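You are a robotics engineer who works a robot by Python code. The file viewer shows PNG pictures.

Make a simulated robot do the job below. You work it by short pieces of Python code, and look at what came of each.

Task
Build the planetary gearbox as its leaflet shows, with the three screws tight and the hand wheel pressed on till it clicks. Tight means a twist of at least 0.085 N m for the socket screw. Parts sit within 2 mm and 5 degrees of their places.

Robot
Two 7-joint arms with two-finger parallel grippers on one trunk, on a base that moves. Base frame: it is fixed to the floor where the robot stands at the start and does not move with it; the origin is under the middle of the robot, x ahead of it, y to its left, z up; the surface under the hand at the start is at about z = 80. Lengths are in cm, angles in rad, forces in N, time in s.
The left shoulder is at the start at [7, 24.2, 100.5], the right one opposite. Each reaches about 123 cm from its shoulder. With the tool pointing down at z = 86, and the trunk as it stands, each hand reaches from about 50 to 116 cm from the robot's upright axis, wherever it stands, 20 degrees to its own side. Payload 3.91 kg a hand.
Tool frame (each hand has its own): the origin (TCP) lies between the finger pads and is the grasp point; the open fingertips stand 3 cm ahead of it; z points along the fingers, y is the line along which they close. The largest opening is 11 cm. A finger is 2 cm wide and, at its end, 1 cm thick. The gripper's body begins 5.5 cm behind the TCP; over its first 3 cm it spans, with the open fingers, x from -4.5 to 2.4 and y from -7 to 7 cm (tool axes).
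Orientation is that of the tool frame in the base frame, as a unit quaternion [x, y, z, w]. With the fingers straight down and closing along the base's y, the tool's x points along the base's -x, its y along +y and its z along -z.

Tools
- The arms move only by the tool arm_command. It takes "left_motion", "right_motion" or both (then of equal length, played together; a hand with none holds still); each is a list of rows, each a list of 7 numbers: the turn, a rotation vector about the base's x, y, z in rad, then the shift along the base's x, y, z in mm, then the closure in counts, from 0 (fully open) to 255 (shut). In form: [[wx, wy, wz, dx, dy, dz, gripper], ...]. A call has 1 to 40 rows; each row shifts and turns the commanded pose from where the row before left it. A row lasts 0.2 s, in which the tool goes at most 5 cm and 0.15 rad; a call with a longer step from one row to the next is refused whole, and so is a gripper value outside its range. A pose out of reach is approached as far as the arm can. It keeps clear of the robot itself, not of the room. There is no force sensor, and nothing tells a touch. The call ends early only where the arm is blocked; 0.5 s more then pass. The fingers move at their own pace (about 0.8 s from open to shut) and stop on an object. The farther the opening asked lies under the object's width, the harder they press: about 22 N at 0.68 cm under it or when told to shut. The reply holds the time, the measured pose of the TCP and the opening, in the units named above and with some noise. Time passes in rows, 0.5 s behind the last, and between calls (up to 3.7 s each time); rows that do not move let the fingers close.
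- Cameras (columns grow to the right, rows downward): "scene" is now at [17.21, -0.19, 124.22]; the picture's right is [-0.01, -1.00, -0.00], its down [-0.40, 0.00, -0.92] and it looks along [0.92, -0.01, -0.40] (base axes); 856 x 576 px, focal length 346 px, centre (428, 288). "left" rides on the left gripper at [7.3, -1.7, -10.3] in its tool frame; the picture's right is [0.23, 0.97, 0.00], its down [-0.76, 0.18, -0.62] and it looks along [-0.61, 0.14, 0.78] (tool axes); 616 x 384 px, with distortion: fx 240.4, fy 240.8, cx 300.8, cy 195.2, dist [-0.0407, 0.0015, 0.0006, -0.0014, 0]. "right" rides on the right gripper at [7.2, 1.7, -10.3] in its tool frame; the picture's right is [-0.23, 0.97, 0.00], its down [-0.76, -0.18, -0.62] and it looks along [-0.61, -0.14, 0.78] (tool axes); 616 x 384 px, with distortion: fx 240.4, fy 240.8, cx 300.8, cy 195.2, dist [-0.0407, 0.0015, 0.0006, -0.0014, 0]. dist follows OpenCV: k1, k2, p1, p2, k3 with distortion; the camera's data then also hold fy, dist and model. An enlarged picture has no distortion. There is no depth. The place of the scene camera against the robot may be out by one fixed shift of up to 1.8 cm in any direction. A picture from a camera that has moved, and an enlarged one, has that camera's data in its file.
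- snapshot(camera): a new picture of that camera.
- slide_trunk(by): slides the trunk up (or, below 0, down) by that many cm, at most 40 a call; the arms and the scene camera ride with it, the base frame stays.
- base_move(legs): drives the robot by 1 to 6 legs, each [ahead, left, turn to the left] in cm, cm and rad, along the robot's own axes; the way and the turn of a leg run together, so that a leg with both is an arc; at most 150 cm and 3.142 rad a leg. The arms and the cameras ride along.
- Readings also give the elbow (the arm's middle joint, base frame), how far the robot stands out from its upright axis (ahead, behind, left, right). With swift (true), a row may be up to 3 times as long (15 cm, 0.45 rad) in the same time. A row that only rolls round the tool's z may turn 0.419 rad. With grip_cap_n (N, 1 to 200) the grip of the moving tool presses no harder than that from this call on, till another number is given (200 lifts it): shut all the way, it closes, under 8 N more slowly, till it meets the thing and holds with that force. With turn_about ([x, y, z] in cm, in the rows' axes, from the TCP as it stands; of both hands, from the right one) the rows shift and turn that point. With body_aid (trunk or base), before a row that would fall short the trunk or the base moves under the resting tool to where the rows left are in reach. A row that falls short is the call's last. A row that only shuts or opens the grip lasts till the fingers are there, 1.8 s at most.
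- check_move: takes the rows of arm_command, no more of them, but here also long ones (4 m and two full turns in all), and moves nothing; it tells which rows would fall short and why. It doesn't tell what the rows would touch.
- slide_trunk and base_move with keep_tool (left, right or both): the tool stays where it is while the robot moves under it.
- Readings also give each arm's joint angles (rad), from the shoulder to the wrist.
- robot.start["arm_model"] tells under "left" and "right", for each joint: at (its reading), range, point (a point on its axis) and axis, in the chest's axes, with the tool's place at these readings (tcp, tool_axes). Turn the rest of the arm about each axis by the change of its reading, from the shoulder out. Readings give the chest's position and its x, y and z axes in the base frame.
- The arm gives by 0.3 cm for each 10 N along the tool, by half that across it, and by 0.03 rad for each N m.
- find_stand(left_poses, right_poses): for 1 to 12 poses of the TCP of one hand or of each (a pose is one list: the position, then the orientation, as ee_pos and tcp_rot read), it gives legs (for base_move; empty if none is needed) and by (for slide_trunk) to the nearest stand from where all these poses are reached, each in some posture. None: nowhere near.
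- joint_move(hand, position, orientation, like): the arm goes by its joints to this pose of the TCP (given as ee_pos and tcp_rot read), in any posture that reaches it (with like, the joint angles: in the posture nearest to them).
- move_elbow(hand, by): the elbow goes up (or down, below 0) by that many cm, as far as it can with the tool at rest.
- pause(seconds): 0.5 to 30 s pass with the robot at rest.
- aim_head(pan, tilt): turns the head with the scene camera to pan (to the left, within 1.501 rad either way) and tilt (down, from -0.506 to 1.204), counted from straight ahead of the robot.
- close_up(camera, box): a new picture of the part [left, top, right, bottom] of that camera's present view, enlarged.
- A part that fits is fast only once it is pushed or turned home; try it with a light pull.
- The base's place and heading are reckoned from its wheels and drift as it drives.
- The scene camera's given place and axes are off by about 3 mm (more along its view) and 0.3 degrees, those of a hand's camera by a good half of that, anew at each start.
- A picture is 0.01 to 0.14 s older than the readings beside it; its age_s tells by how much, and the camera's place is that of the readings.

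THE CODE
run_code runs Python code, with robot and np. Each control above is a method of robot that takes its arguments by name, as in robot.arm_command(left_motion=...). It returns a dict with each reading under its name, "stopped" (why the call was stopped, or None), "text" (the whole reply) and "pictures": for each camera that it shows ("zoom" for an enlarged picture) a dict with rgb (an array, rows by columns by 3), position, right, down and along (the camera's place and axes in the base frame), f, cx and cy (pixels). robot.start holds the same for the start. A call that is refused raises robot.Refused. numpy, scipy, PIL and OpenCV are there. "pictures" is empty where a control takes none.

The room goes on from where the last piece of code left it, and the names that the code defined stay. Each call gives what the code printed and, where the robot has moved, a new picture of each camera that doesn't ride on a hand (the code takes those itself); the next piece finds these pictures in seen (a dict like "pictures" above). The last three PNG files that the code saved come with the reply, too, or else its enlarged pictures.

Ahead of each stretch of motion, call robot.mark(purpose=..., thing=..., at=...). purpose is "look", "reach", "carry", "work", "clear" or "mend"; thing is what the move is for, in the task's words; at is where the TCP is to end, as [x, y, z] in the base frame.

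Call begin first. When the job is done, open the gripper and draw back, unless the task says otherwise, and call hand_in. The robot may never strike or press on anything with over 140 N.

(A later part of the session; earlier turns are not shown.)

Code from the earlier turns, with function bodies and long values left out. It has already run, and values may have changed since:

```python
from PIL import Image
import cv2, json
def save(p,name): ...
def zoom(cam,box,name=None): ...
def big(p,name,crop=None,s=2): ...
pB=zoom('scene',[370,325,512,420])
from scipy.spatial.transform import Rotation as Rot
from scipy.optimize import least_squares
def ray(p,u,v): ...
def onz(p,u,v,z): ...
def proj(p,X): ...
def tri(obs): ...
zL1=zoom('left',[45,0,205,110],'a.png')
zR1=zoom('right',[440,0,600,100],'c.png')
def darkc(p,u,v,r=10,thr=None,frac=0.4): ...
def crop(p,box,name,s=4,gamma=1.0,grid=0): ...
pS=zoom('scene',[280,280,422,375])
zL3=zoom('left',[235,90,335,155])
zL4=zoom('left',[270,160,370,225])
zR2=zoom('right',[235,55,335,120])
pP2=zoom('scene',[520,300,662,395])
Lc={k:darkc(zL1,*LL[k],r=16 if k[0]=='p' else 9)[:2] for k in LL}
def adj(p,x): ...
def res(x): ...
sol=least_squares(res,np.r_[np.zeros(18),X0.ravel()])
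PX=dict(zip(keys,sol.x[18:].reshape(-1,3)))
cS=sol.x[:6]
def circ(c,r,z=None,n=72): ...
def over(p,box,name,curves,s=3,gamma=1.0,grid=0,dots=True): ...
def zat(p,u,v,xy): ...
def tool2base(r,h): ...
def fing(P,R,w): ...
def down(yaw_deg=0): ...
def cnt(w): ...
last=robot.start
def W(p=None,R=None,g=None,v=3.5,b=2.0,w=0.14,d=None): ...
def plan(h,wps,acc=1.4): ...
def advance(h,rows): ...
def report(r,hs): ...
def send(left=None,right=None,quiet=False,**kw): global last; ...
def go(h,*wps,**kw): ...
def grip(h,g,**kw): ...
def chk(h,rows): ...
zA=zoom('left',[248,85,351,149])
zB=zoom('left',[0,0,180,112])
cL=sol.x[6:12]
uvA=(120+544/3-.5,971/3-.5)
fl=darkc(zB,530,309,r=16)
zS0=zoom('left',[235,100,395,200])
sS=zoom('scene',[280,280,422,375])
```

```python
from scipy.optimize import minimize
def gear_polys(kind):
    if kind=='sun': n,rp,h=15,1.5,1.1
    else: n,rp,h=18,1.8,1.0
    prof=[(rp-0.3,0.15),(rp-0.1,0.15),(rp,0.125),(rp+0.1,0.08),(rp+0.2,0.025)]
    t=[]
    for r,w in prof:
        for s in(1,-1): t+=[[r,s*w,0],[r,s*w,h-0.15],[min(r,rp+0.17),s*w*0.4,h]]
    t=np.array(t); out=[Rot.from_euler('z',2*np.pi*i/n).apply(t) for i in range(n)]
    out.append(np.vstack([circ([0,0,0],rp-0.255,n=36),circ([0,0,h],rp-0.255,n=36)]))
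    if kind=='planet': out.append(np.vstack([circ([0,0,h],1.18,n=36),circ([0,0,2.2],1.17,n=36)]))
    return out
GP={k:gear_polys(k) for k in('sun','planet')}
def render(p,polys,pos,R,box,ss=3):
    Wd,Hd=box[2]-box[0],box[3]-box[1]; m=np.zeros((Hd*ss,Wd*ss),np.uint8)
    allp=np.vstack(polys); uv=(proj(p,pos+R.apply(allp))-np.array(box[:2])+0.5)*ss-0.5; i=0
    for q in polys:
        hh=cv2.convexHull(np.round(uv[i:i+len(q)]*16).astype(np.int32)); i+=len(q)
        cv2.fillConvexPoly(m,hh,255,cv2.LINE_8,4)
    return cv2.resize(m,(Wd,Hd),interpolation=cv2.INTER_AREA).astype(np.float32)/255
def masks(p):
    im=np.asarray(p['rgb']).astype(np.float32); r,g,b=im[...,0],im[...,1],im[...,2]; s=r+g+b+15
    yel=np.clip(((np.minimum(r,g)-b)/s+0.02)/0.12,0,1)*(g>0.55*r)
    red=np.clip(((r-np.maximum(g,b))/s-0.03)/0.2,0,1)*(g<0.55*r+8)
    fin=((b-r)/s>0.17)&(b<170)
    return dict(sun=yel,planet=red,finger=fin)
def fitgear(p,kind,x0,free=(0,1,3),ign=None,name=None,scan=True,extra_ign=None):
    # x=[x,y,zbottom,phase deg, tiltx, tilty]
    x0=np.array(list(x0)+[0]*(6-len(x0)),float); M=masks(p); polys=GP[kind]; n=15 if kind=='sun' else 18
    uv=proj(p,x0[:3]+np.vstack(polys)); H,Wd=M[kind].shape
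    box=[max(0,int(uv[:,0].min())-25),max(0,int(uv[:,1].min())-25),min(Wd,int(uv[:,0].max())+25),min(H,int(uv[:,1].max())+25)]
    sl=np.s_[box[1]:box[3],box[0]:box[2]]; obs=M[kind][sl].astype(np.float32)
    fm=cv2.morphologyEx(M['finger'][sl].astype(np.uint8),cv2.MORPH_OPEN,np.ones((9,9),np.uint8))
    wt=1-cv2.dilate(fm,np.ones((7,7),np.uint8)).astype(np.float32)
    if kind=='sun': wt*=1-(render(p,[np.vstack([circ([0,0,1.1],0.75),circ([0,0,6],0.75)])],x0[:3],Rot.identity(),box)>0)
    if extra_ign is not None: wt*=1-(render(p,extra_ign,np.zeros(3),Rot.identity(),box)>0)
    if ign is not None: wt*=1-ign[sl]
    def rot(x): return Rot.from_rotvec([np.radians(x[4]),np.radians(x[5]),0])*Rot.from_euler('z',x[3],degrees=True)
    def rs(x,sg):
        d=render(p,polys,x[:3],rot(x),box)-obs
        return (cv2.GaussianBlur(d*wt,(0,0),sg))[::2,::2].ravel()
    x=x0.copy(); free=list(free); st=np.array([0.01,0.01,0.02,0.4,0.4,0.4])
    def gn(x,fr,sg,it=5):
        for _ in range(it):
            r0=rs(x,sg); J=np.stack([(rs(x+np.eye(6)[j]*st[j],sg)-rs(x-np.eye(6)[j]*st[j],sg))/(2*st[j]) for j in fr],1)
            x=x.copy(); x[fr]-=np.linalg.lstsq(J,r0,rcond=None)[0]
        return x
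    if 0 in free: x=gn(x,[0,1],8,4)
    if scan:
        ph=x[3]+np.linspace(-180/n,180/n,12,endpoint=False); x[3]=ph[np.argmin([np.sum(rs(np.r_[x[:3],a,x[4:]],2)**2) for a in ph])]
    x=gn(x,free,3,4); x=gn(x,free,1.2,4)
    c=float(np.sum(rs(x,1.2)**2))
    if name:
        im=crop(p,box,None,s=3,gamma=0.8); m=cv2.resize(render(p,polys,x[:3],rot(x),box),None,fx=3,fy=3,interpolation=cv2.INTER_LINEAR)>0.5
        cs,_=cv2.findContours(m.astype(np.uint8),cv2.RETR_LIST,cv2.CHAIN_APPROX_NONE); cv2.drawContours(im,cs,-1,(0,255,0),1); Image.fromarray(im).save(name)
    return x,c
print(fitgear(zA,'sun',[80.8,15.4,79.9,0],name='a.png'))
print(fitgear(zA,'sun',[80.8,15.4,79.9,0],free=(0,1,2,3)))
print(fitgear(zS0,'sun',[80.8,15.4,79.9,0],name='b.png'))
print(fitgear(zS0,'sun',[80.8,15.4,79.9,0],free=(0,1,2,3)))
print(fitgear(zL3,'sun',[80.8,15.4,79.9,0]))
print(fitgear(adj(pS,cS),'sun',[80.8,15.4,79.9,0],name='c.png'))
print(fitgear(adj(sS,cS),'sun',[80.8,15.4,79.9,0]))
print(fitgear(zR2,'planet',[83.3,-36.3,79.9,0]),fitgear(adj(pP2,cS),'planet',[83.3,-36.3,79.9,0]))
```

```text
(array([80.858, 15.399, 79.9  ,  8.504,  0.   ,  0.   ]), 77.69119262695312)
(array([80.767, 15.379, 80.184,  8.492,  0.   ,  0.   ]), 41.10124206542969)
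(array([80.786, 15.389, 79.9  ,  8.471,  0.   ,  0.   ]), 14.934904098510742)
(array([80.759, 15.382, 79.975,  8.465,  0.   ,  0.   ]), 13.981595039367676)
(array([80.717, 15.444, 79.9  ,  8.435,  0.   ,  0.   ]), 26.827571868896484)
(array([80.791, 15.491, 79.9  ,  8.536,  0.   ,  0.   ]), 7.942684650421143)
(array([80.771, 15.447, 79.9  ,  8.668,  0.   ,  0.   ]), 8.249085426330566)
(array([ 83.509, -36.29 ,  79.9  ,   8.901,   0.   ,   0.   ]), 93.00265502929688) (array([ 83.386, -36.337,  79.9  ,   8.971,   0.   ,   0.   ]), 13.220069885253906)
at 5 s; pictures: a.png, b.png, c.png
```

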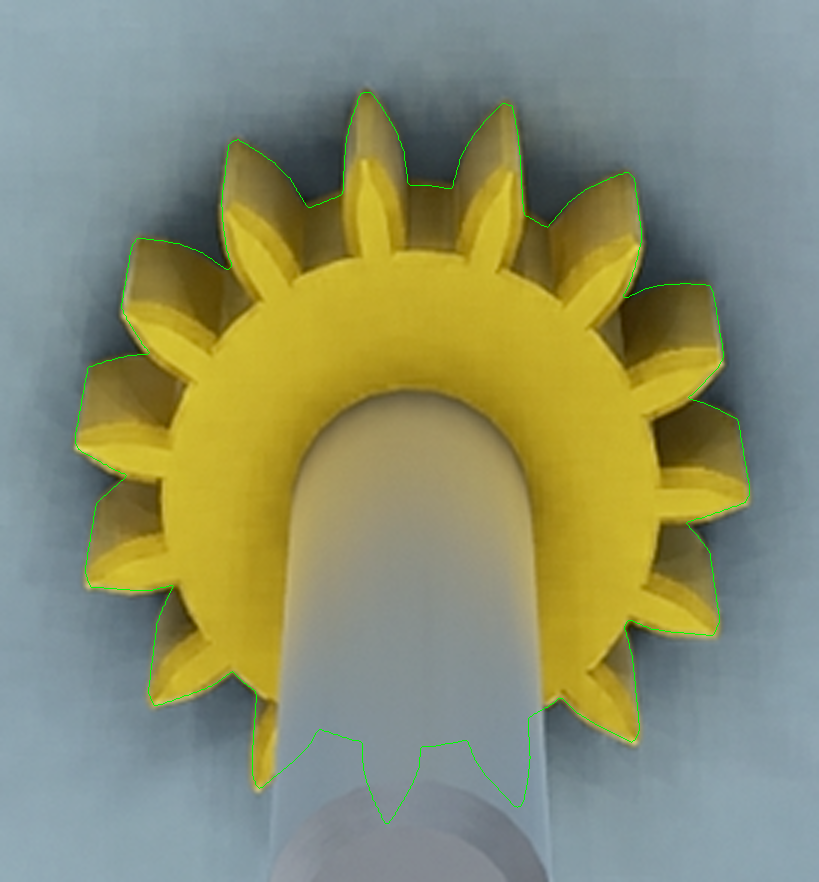

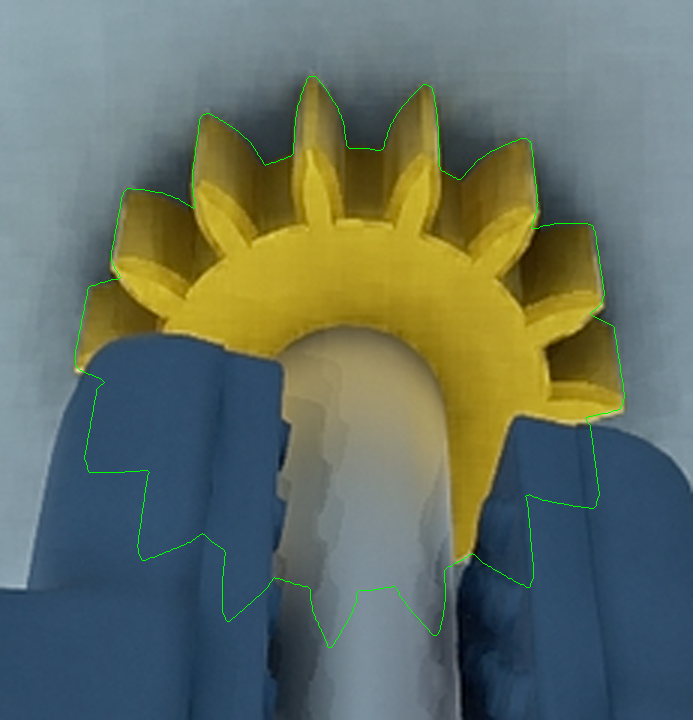

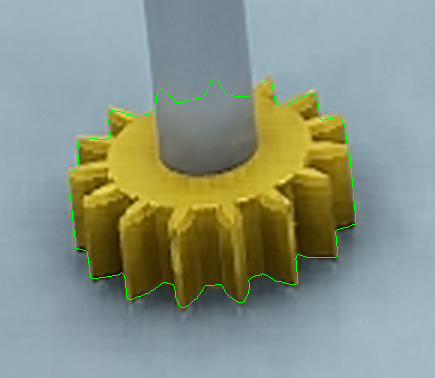

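```python
LOG=[]
def shot(h,box):
    p=zoom(h,box); LOG.append((h,last[h+'_ee_pos'],last[h+'_tcp_rot'],p['position'],p['right'],p['down'],p['along'])); return p
robot.mark(purpose='carry',thing='sun gear',at=[74.42,-3.5,87.5])
go('left',W([80.5,15.0,92.2],b=3.5),W([74.55,-3.5,92.0],b=2.0),W([74.55,-3.5,89.3],v=1.5))
h1=shot('left',[195,20,425,185]); crop(h1,[0,0,616,385],'a.png',s=2,grid=40)
s1=zoom('scene',[370,310,512,405]); crop(s1,[230,100,620,460],'b.png',s=3,grid=40)
print(h1['position'],h1['f'])
```

```text
left t 7.4 pos [74.56 -3.56 89.69] err [ 0.01 -0.06  0.39] roterr [ 0.     0.    -0.002] open 1.1 q [1.646, 0.438, -1.494, 1.749, -1.496, 1.66, -1.826]
[ 67.24  -5.21 100.  ] 539.7
at 7 s; pictures: scene, a.png, b.png
```

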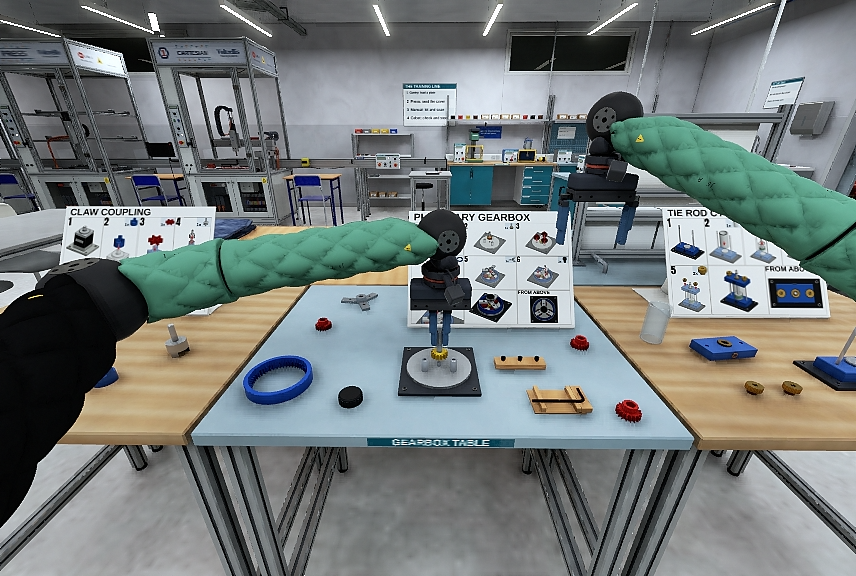

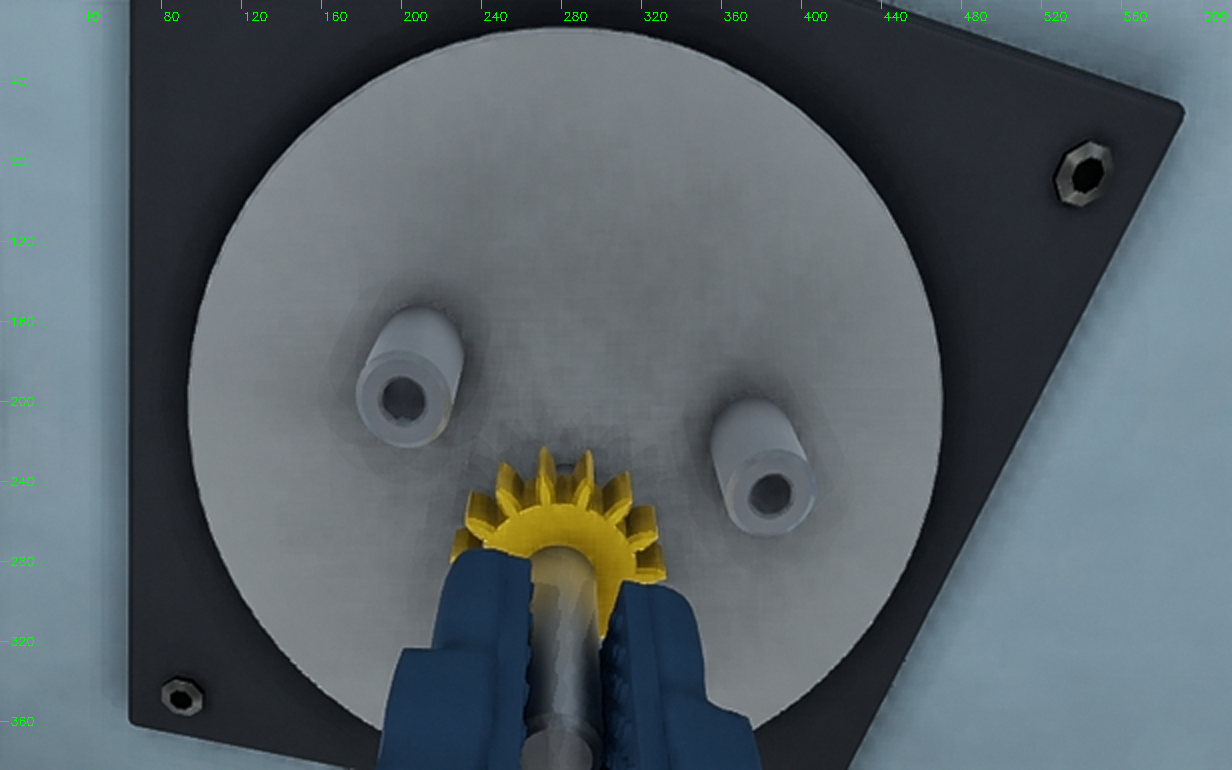

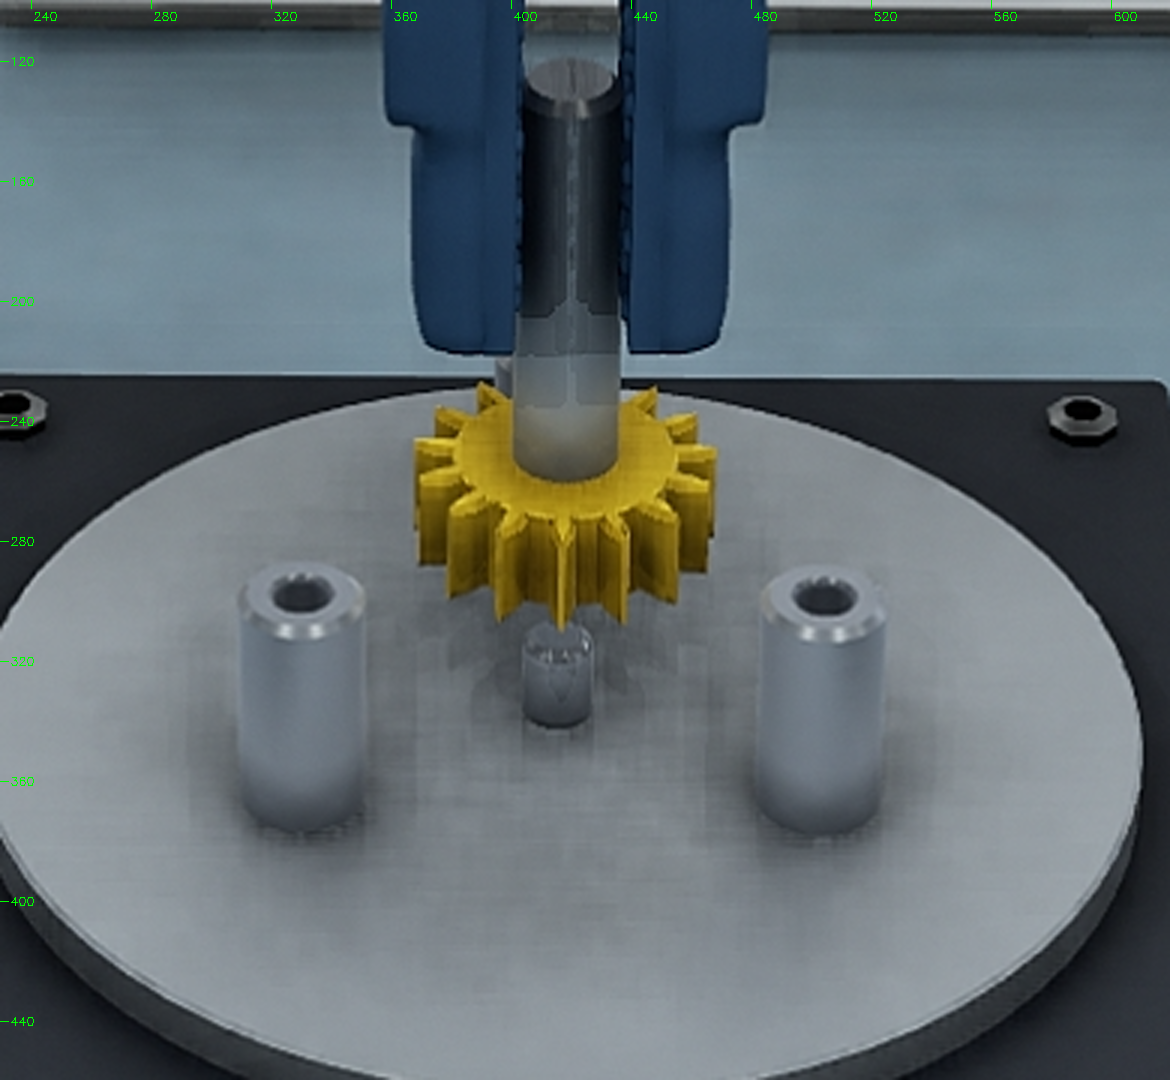

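```python
def findpt(p,X,rad,search=0.35):
    uv=proj(p,X)[0]; H,Wd=p['rgb'].shape[:2]; dist=(np.array(X)-p['position'])@p['along']; k=p['f']/dist
    r=int(rad*k*1.9+3); sr=int(search*k)
    if not(r+2<uv[0]<Wd-r-3 and r+2<uv[1]<H-r-3): return None
    g=cv2.cvtColor(np.asarray(p['rgb']).astype(np.uint8),cv2.COLOR_RGB2GRAY).astype(np.float32)
    c=proj(p,circ(X,rad*0.8,n=24)[:-1])-uv; c2=proj(p,circ(X,rad*1.55,n=24)[:-1])-uv
    inner=np.vstack([c,c*0.5,[[0,0]]]); best=None
    us,vs=np.meshgrid(np.arange(-sr,sr+1)+round(uv[0]),np.arange(-sr,sr+1)+round(uv[1])); us=us.astype(np.float32);vs=vs.astype(np.float32)
    gb=cv2.GaussianBlur(g,(0,0),0.7)
    I=np.array([cv2.remap(gb,us+np.float32(a),vs+np.float32(b),cv2.INTER_LINEAR,borderMode=cv2.BORDER_REPLICATE) for a,b in inner])
    O=np.array([cv2.remap(gb,us+np.float32(a),vs+np.float32(b),cv2.INTER_LINEAR,borderMode=cv2.BORDER_REPLICATE) for a,b in c2])
    sc=(np.mean(O,0)+8)/(np.mean(I,0)+8); j=np.unravel_index(sc.argmax(),sc.shape)
    if sc[j]<1.3: return None
    u,v=us[j],vs[j]
    if not(r+2<u<Wd-r-3 and r+2<v<H-r-3): return None
    lo=np.mean(I,0)[j]; hi=np.percentile(O[:,j[0],j[1]],20)
    if hi<lo+6: return None
    m=np.zeros_like(g,np.uint8); cv2.fillConvexPoly(m,np.round(c2*0.95+[u,v]).astype(np.int32),1)
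    w=np.clip((lo+0.7*(hi-lo)-g)/(0.4*(hi-lo)),0,1)*m; ys,xs=np.nonzero(w)
    return np.array([np.average(xs,weights=w[ys,xs]),np.average(ys,weights=w[ys,xs])])
def platepts(m):
    cx,cy,yaw,hb,zb,zp=m; R=Rot.from_euler('z',yaw); c=np.array([cx,cy,0]); d={}
    for k,(a,b) in dict(FL=(1,1),FR=(1,-1),NL=(-1,1),NR=(-1,-1)).items(): d[k]=c+R.apply([a*hb,b*hb,zb])
    for k,a in dict(pF=0,pL=120,pR=240).items(): d[k]=c+R.apply([3.3*np.cos(np.radians(a)),3.3*np.sin(np.radians(a)),zp])
    return d
m0=np.array([74.507,-3.497,-0.021,6.6,80.88,83.89]); PP=platepts(m0)
def detect(p,keys=None):
    o={}
    for k in (keys or PP):
        uv=findpt(p,PP[k],0.29 if k[0]=='p' else 0.2)
        if uv is not None: o[k]=uv
    return o
h1b=shot('left',[130,0,330,125]); h1c=shot('left',[330,120,530,245])
views=[[adj(pB,cS)],[adj(s1,cS)],[zL1],[zR1],[zB],[h1,h1b,h1c]]
det=[[detect(p) for p in v] for v in views]
det[1][0].pop('pF',None)
for v,dd in zip(views,det): print([{k:np.round(u-proj(p,PP[k])[0],1).tolist() for k,u in d.items()} for p,d in zip(v,dd)])
def res2(x):
    P_=platepts(x[:6]); r=list((x[:2]-m0[:2])/0.001)+[(x[4]-m0[4])/0.001]
    for i,(v,dd) in enumerate(zip(views,det)):
        c=x[6+6*i:12+6*i]; r+=list(c[:3]/0.15)+list(c[3:]/0.003)
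        for p,d in zip(v,dd):
            q=adj(p,c)
            for k,u in d.items(): r+=list((proj(q,P_[k])[0]-u)/0.4)
    return np.array(r)
so=least_squares(res2,np.r_[m0,np.zeros(6*len(views))]); print(so.x[:6],so.cost); print(so.x[6:].reshape(-1,6))
mP=so.x[:6]; PP=platepts(mP); print(PP)
def resect(ps,keys=None,verbose=True):
    ds=[detect(p,keys) for p in ps]
    def rr(c):
        r=list(c[:3]/0.15)+list(c[3:]/0.003)
        for p,d in zip(ps,ds):
            q=adj(p,c)
            for k,u in d.items(): r+=list((proj(q,PP[k])[0]-u)/0.5)
        return np.array(r)
    s=least_squares(rr,np.zeros(6),loss='soft_l1')
    if verbose: print('resect',[list(d) for d in ds],s.x,'maxres px',np.abs(s.fun[6:]).max()*0.5 if len(s.fun)>6 else None)
    return s.x
c=resect([h1,h1b,h1c],['FL','FR','NL','NR','pL','pR']); h1z=shot('left',[235,100,395,200])
zb=79.9+(89.69-86.19)
print(fitgear(adj(h1z,c),'sun',[74.5,-3.5,zb,8.5]),fitgear(adj(h1z,c),'sun',[74.5,-3.5,zb,8.5],free=(0,1,2,3)))
c2=resect([adj(s1,cS)],['FL','FR','NL','NR','pL','pR']); print(fitgear(adj(adj(s1,cS),c2),'sun',[74.5,-3.5,zb,8.5]))
```

```text
[{'FL': [-0.3, 0.2], 'FR': [0.1, 0.0], 'NL': [-0.5, 0.8], 'NR': [0.4, 0.4], 'pF': [0.0, -0.3], 'pL': [-0.1, -0.2], 'pR': [-0.0, -0.1]}]
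[{'FL': [-0.5, 0.2], 'FR': [0.2, 0.0], 'NL': [-0.4, 1.0], 'NR': [0.5, 0.8], 'pL': [0.0, 0.0], 'pR': [0.3, -0.1]}]
[{'FL': [-1.1, -3.6], 'FR': [-2.9, -4.7], 'pF': [-2.2, -4.6], 'pL': [-1.7, -5.7], 'pR': [-2.8, -6.6]}]
[{'FL': [2.2, 1.9], 'FR': [0.8, 2.8]}]
[{'FL': [-2.9, -1.2], 'pF': [-2.3, -2.8]}]
[{'FR': [-4.0, -2.4], 'NL': [-2.8, -2.4], 'pF': [2.9, -4.4], 'pL': [-3.5, -2.6], 'pR': [-4.0, -3.9]}, {'pR': [-4.9, -5.4]}, {'FL': [-3.1, -2.2]}]
[74.507 -3.497 -0.021  6.611 80.88  83.898] 128.67110687810577
[[ 0.024  0.002 -0.022  0.001 -0.    -0.   ]
 [ 0.052  0.031 -0.019  0.     0.    -0.001]
 [ 0.093 -0.019  0.025  0.001 -0.001  0.002]
 [-0.072  0.018 -0.058 -0.001  0.001 -0.002]
 [-0.008  0.123  0.111 -0.     0.001  0.003]
 [ 0.104  0.061  0.084  0.002  0.002  0.001]]
{'FL': array([81.257,  2.971, 80.88 ]), 'FR': array([ 80.975, -10.247,  80.88 ]), 'NL': array([68.039,  3.253, 80.88 ]), 'NR': array([67.757, -9.965, 80.88 ]), 'pF': array([77.806, -3.568, 83.898]), 'pL': array([72.918, -0.604, 83.898]), 'pR': array([72.796, -6.319, 83.898])}
resect [['FR', 'NL', 'pL', 'pR'], ['pR'], ['FL']] [0.079 0.111 0.042 0.    0.001 0.003] maxres px 0.6334780451220112
(array([74.783, -3.551, 83.4  ,  8.608,  0.   ,  0.   ]), 21.36672019958496) (array([74.699, -3.569, 83.626,  8.602,  0.   ,  0.   ]), 12.171428680419922)
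resect [['FL', 'FR', 'NL', 'NR', 'pL', 'pR']] [ 0.048  0.026 -0.016  0.     0.    -0.001] maxres px 0.2529484107748772
(array([74.713, -3.551, 83.4  ,  8.741,  0.   ,  0.   ]), 17.846622467041016)
at 7 s; pictures: 045_zoom.png, 046_zoom.png, 047_zoom.png
```

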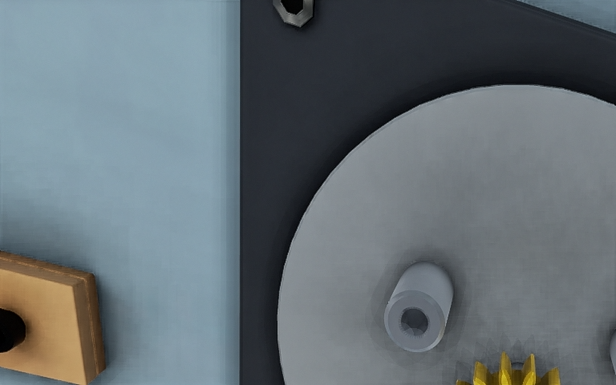

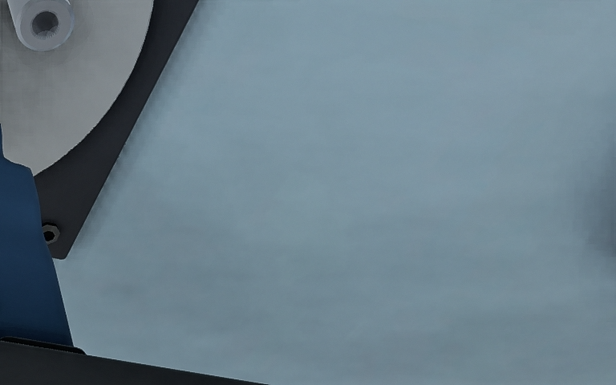

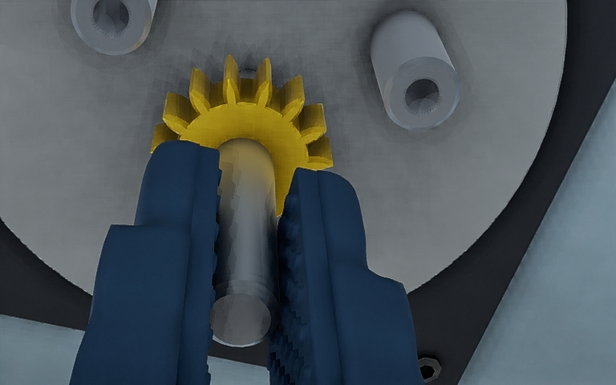

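```python
go('left',W(d=[-0.28,0.055,-0.7],v=0.6))
def meas_sun(zb):
    a=shot('left',[195,20,425,185]); b=shot('left',[235,100,395,200]); c=resect([a,b],['FR','NL','pL','pR'])
    f=fitgear(adj(b,c),'sun',[74.5,-3.5,zb,8.5]); print('hand',f,b['position'])
    s=adj(zoom('scene',[370,310,512,405]),cS); c2=resect([s],['FL','FR','NL','NR','pL','pR']); print('scene',fitgear(adj(s,c2),'sun',[74.5,-3.5,zb,8.5]))
    crop(s,[230,100,620,460],'b.png',s=2.5); crop(a,[0,0,616,385],'a.png',s=1.5)
meas_sun(79.9+last['left_ee_pos'][2]-86.19)
```

```text
left t 8.0 pos [74.11 -3.36 88.86] err [-0.16   0.085  0.26 ] roterr [ 0.002 -0.002  0.   ] open 1.1 q [1.637, 0.443, -1.499, 1.765, -1.503, 1.655, -1.817]
resect [['NL', 'pL', 'pR'], ['pL', 'pR']] [ 0.041 -0.053  0.129 -0.     0.001  0.004] maxres px 0.6760767544525379
hand (array([74.294, -3.416, 82.57 ,  8.769,  0.   ,  0.   ]), 25.0029296875) [66.74 -4.94 99.13]
resect [['FL', 'FR', 'NL', 'NR', 'pL', 'pR']] [ 0.045  0.004 -0.003  0.001 -0.    -0.   ] maxres px 0.4749116646025868
scene (array([74.258, -3.424, 82.57 ,  8.77 ,  0.   ,  0.   ]), 22.41397476196289)
at 8 s; pictures: scene, b.png, a.png
```

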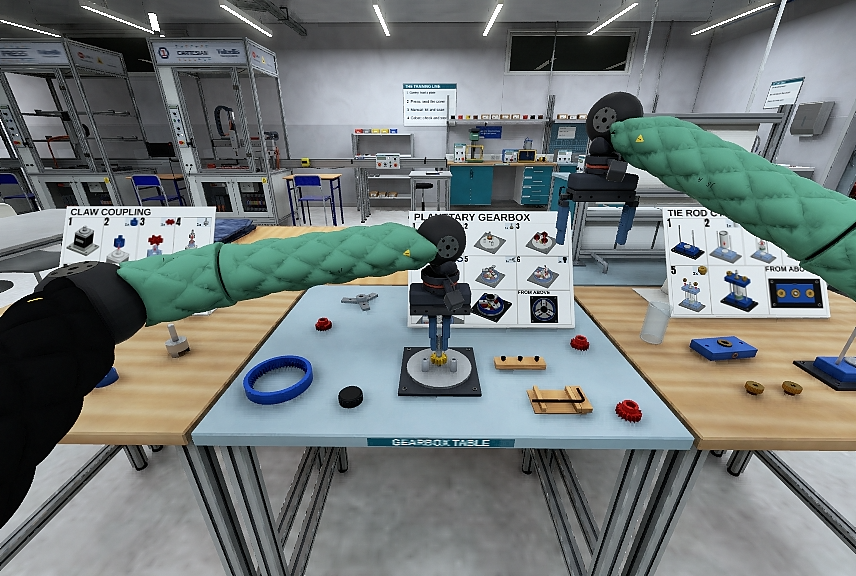

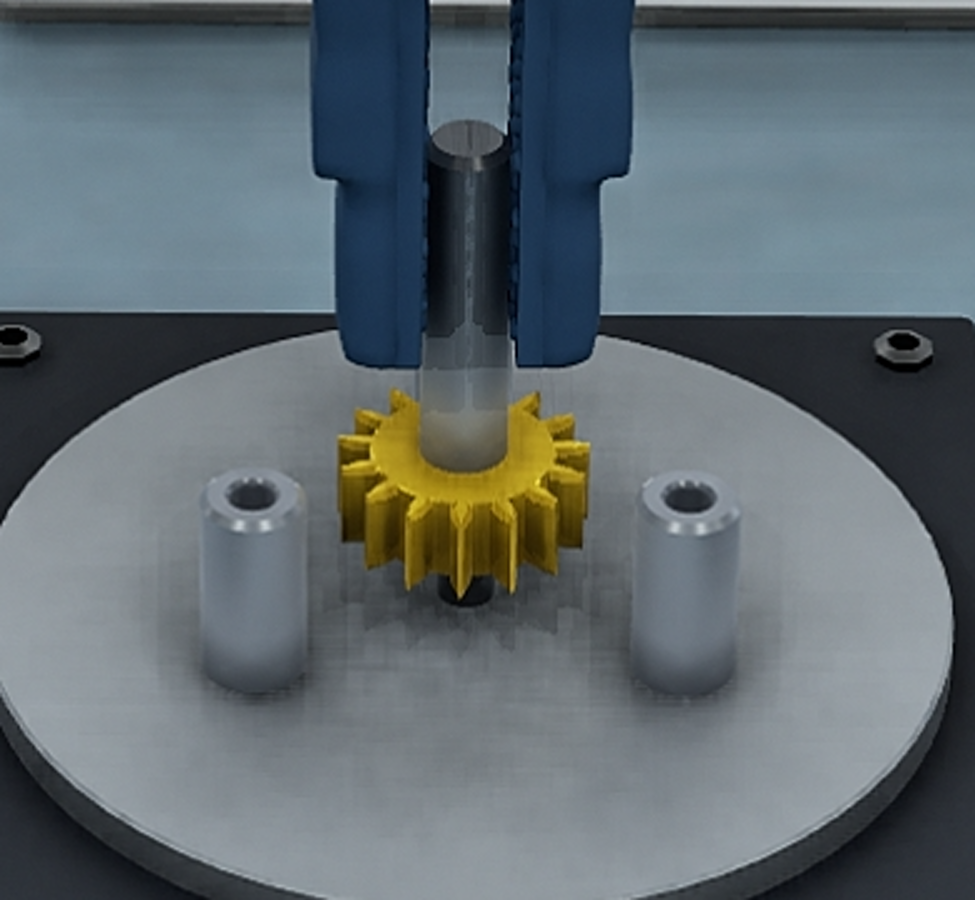

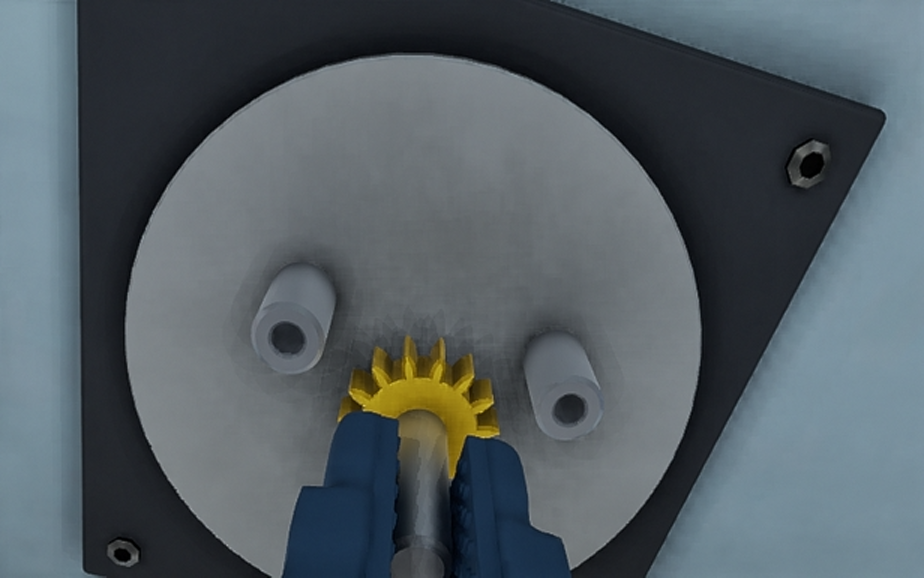

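```python
def rest(s=0.5,hs=('left',)):
    global last
    last=robot.pause(seconds=s); report(last,hs); return last
print(last['chest position'])
rest(0.5); print(last['chest position'])
rest(0.5); print(last['chest position'])
print(robot.snapshot(camera='left')['pictures']['left']['position'])
```

```text
[1.04, -0.23, 100.45]
left t 8.5 pos [74.11 -3.38 88.89] err [-0.16   0.065  0.29 ] roterr [0. 0. 0.] open 1.1 q [1.637, 0.443, -1.497, 1.765, -1.503, 1.655, -1.817]
[1.05, -0.24, 100.45]
left t 9.0 pos [74.11 -3.38 88.89] err [-0.16   0.065  0.29 ] roterr [0. 0. 0.] open 1.1 q [1.637, 0.443, -1.497, 1.765, -1.503, 1.655, -1.817]
[1.05, -0.24, 100.45]
[66.74 -4.95 99.16]
at 9 s; pictures: scene
```

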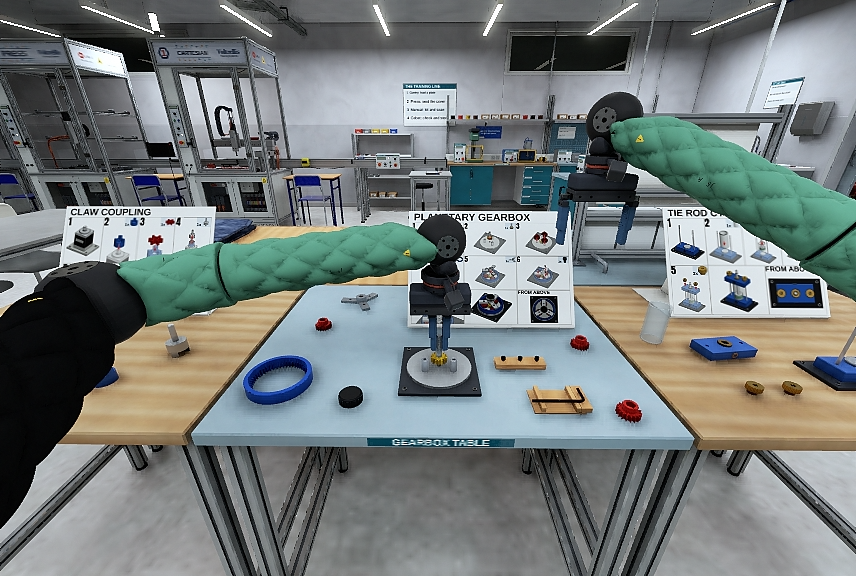

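```python
go('left',W(d=[0.17,-0.06,-0.15],v=0.4,b=0.05),W(d=[0,0,-1.15],v=0.4))
meas_sun(79.9+last['left_ee_pos'][2]-86.19)
```

```text
left t 10.1 pos [74.42 -3.45 87.68] err [-0.02   0.055  0.38 ] roterr [ 0.    -0.002  0.   ] open 1.1 q [1.623, 0.443, -1.506, 1.763, -1.518, 1.642, -1.82]
resect [['NL', 'pL', 'pR'], ['pL', 'pR']] [ 0.076 -0.034  0.097  0.     0.002  0.004] maxres px 0.7173454854892043
hand (array([74.481, -3.478, 81.39 ,  8.686,  0.   ,  0.   ]), 42.461944580078125) [66.94 -4.99 97.89]
resect [['FL', 'FR', 'NL', 'NR', 'pL', 'pR']] [ 0.058  0.03  -0.01   0.     0.    -0.001] maxres px 0.3132576655067396
scene (array([74.343, -3.469, 81.39 ,  8.602,  0.   ,  0.   ]), 32.74152374267578)
at 10 s; pictures: scene, b.png, a.png
```

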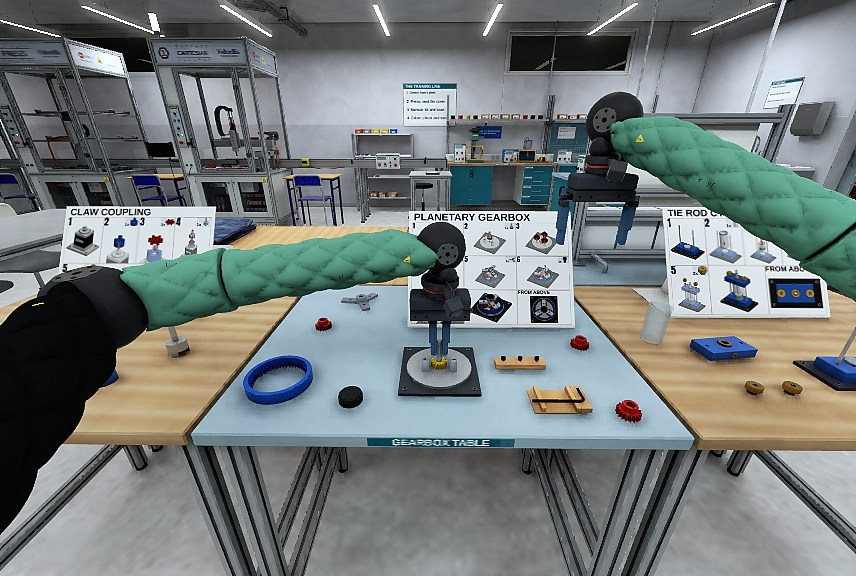

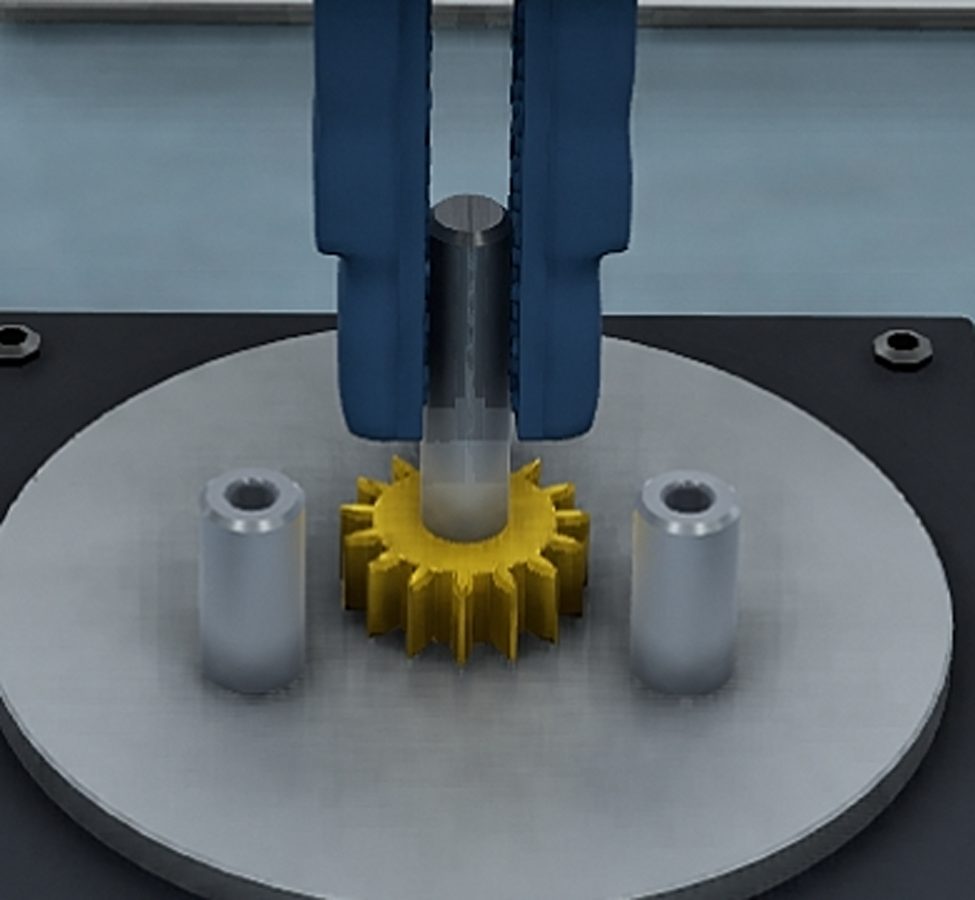

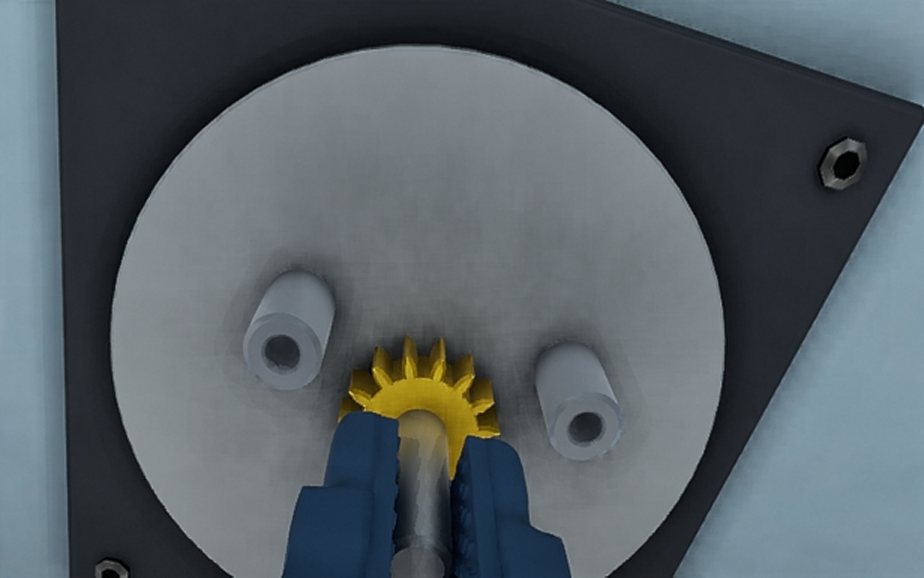

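```python
pP3=zoom('scene',[560,365,702,460]); aP3=adj(pP3,cS)
x=onz(aP3,*proj(aP3,[[60,-40,81]])[0],81); m=masks(pP3)['planet']>0.5; ys,xs=np.nonzero(m); g=onz(aP3,xs.mean(),ys.mean(),80.8); print(g)
fP3=fitgear(aP3,'planet',[g[0],g[1],79.9,0],name='a.png')[0]
fP1=fitgear(adj(pS,cS),'planet',[92.5,25,79.9,0],name='b.png')[0]; fP2=fitgear(adj(pP2,cS),'planet',[83.3,-36.3,79.9,0])[0]
print(fP1,fitgear(adj(zL4,cL),'planet',[92.5,25,79.9,0]),fP2,fP3)
TH0=np.degrees(mP[2])
def wrap(a,p): return (a+p/2)%p-p/2
def planet_phase(phs): return wrap(TH0+180+20*(0.5-(phs-TH0)/24),20)
print(planet_phase(8.65))
aS=adj(pS,cS)
for z in (81.7,81.9,82.1): print('spider hub',onz(aS,180+779/2.5-.5,40+148/2.5-.5,z))
for uv in[(617,195),(905,145),(824,272)]: print(onz(aS,180+uv[0]/2.5-.5,40+uv[1]/2.5-.5,80.6))
```

```text
[ 61.892 -35.156  80.8  ]
[ 92.542  25.05   79.9   -10.909   0.      0.   ] (array([92.587, 25.06 , 79.9  ,  9.023,  0.   ,  0.   ]), 15.126452445983887) [ 83.386 -36.337  79.9     8.971   0.      0.   ] [ 61.905 -35.979  79.9     3.284   0.      0.   ]
0.5449901086219313
spider hub [107.4    17.957  81.7  ]
spider hub [106.969  17.87   81.9  ]
spider hub [106.538  17.783  82.1  ]
[107.617  21.225  80.6  ]
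[109.898  15.954  80.6  ]
[104.203  16.659  80.6  ]
at 10 s; pictures: a.png, b.png
```

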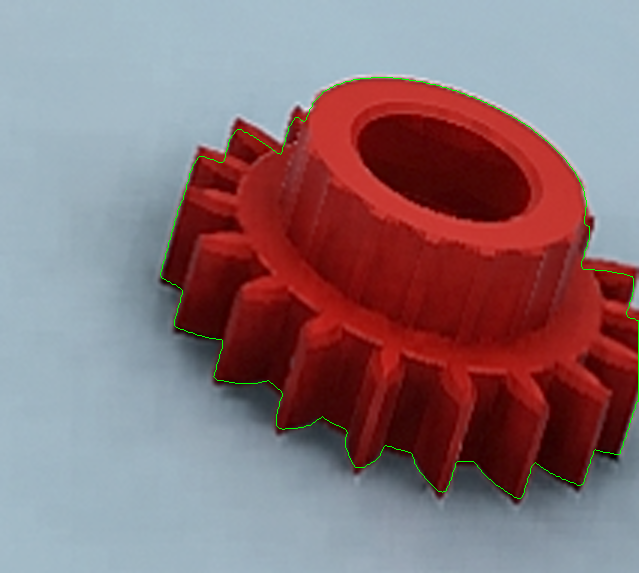

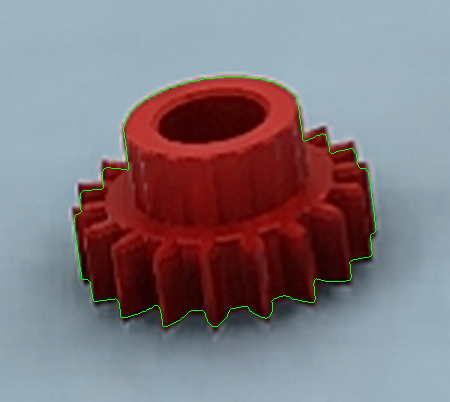

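```python
def gear_polys(kind):
    if kind=='sun': n,rp,h=15,1.5,1.1
    else: n,rp,h=18,1.8,1.1
    prof=[(rp-0.3,0.15),(rp-0.1,0.15),(rp,0.125),(rp+0.1,0.08),(rp+0.2,0.025)]
    t=[]
    for r,w in prof:
        for s in(1,-1): t+=[[r,s*w,0],[r,s*w,h-0.15],[min(r,rp+0.18),s*w*0.4,h]]
    t=np.array(t); out=[Rot.from_euler('z',2*np.pi*i/n).apply(t) for i in range(n)]
    out.append(np.vstack([circ([0,0,0],rp-0.255,n=36),circ([0,0,h],rp-0.255,n=36)]))
    if kind=='planet': out.append(np.vstack([circ([0,0,h],1.19,n=36),circ([0,0,2.2],1.18,n=36)]))
    return out
GP={k:gear_polys(k) for k in('sun','planet')}
fP1=fitgear(adj(pS,cS),'planet',[92.5,25,79.9,9])[0]; fP2=fitgear(adj(pP2,cS),'planet',[83.3,-36.3,79.9,9])[0]; fP3=fitgear(aP3,'planet',[61.9,-36,79.9,3])[0]
print(fP1,fP2,fP3)
robot.mark(purpose='clear',thing='sun gear',at=[74.5,-3.5,92])
grip('left',cnt(2.6))
rows=plan('left',[W([74.5,-3.5,93.5],g=cnt(3.2),b=2.5),W([fP1[0],fP1[1]-1.0,90.0],g=cnt(4.4),b=4),W([fP1[0]+0.05,fP1[1],86.5],b=1.0,v=2.5),W([fP1[0]+0.05,fP1[1],84.15],v=1.2)])
chk('left',rows)
send(left=rows[:3],quiet=True) if False else None
robot.mark(purpose='reach',thing='planet gear',at=[fP1[0],fP1[1],84.2])
send(left=rows)
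a=shot('left',[225,90,405,203]); crop(a,[0,0,616,385],'a.png',s=2)
print(fitgear(a,'planet',[92.5,25,79.9,9]))
s=adj(zoom('scene',[260,275,402,370]),cS); over(s,[280,150,500,380],'b.png',fing(*tool2base(last,'left'),last['left_opening']),s=4,dots=False)
```

```text
[92.51  25.039 79.9    9.104  0.     0.   ] [ 83.36  -36.323  79.9     8.889   0.      0.   ] [ 61.89  -35.966  79.9     3.308   0.      0.   ]
left t 10.6 pos [74.34 -3.36 87.39] err [-0.1    0.145  0.09 ] roterr [0. 0. 0.] open 2.6 q [1.621, 0.443, -1.508, 1.761, -1.518, 1.641, -1.82]
every row is in reach
left t 14.4 pos [92.39 24.91 84.4 ] err [-0.17  -0.129  0.25 ] roterr [ 0.006  0.002 -0.006] open 4.4 q [1.571, 0.675, -1.504, 1.398, -1.592, 1.632, -2.423]
(array([92.58 , 24.99 , 79.9  ,  8.869,  0.   ,  0.   ]), 57.40675354003906)
at 14 s; pictures: scene, a.png, b.png
```

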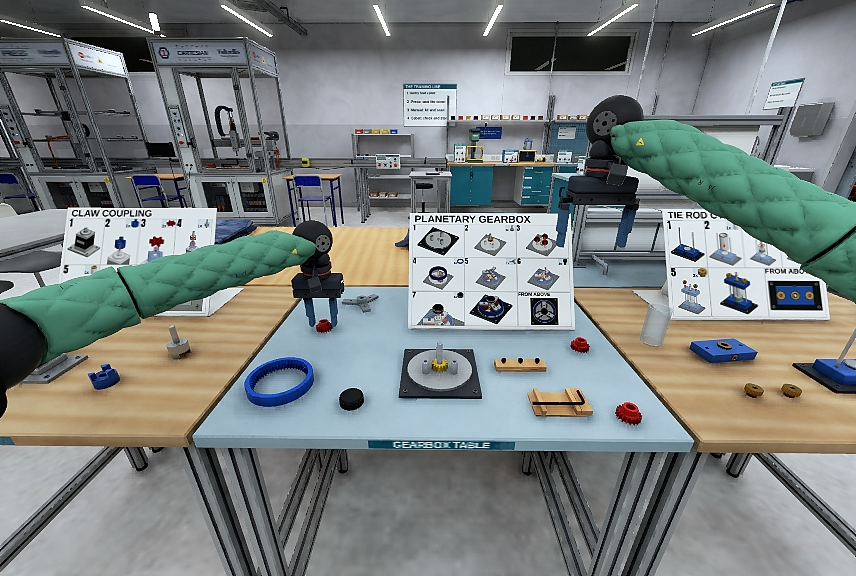

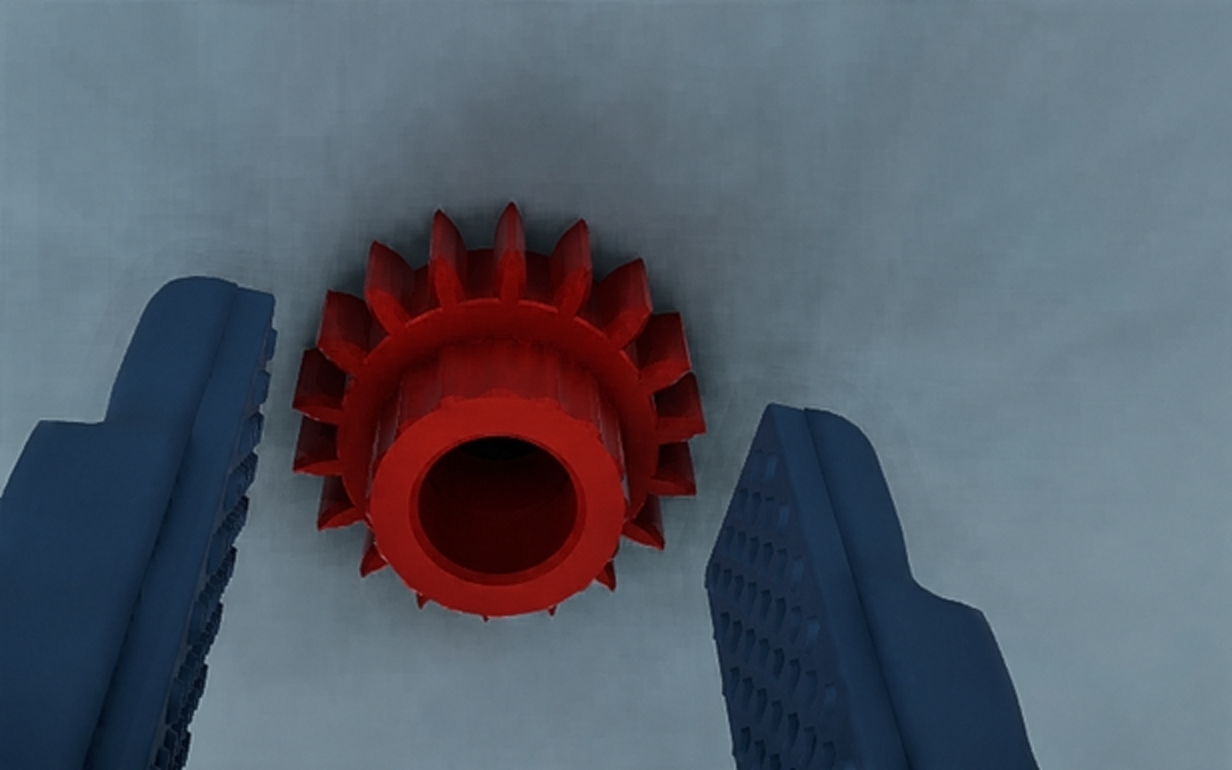

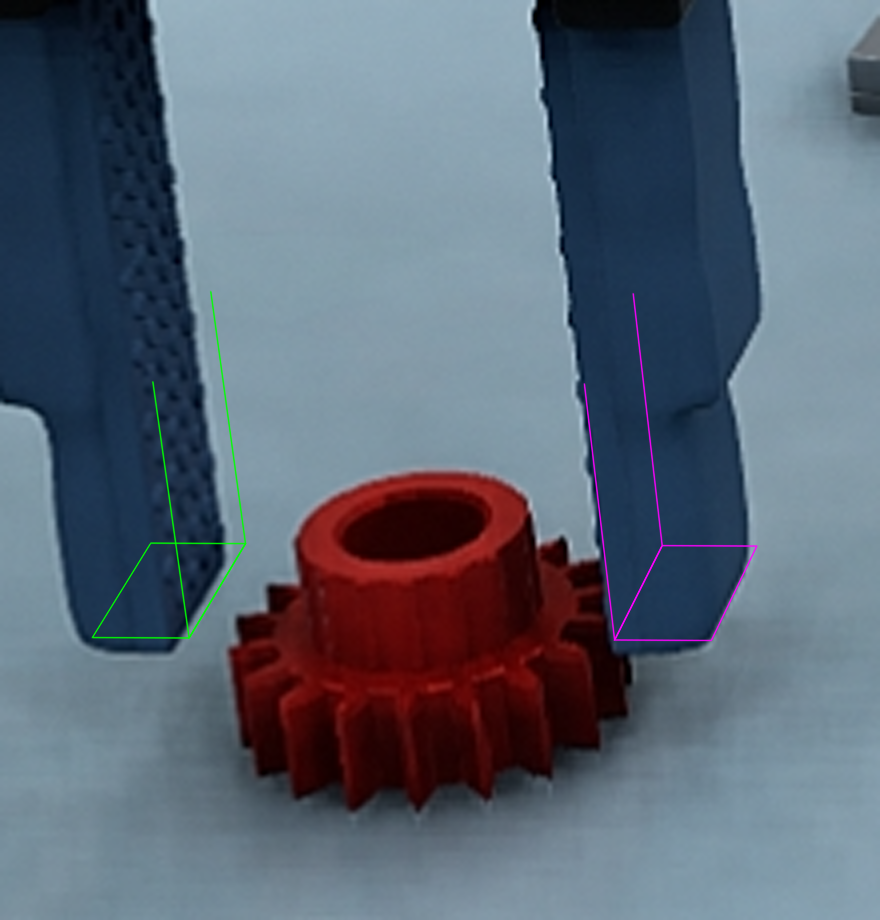

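```python
grip('left',255)
a=shot('left',[225,90,405,203]); f0=fitgear(a,'planet',[92.5,25,79.9,9])[0]; print(f0)
P,R=tool2base(last,'left'); inh=R.inv().apply(f0[:3]-P); print('in hand',inh)
def scene_plate(keys=('FL','FR','NL','NR')):
    s=adj(zoom('scene',[370,310,512,405]),cS); return adj(s,resect([s],list(keys)))
s=scene_plate(); fs=fitgear(s,'sun',[74.5,-3.5,81.25,8.6],name='c.png'); print('sun',fs)
yaw=wrap(planet_phase(fs[0][3])-f0[3]+28,20)-28; print('yaw',yaw)
Rp=down(yaw); tgt=np.r_[PP['pL'][:2],84.55]-Rp.apply(inh)+[0.05,0,-0.15]; print(tgt)
robot.mark(purpose='carry',thing='planet gear',at=[tgt[0],tgt[1],85.7])
go('left',W([92.0,24.3,90.8],b=4),W([tgt[0],tgt[1],91.0],R=Rp,b=1.5),W(tgt,v=1.0))
a=shot('left',[130,10,470,222]); crop(a,[0,0,616,385],'a.png',s=2)
s=scene_plate(); crop(s,[200,100,620,460],'b.png',s=2.5)
```

```text
left t 15.5 pos [92.5  25.02 84.39] err [-0.06  -0.019  0.24 ] roterr [ 0.002  0.002 -0.002] open 2.26 q [1.569, 0.677, -1.503, 1.4, -1.592, 1.63, -2.421]
[92.568 24.988 79.9    8.422  0.     0.   ]
in hand [-0.077 -0.04   4.49 ]
resect [['FL', 'FR', 'NL', 'NR']] [ 0.03   0.012  0.012  0.001  0.    -0.001] maxres px 0.08225434859548386
sun (array([74.543, -3.482, 81.25 ,  8.774,  0.   ,  0.   ]), 38.262725830078125)
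yaw -27.98044865646967
[72.92  -0.533 88.89 ]
left t 19.0 pos [72.77 -0.61 89.14] err [-0.15  -0.077  0.25 ] roterr [-0.002  0.     0.004] open 2.26 q [1.604, 0.499, -1.464, 1.824, -1.522, 1.676, -2.297]
resect [['FL', 'FR', 'NL', 'NR']] [ 0.04   0.012  0.018  0.001  0.    -0.001] maxres px 0.10184556062588968
at 19 s; pictures: scene, c.png, a.png, b.png
```

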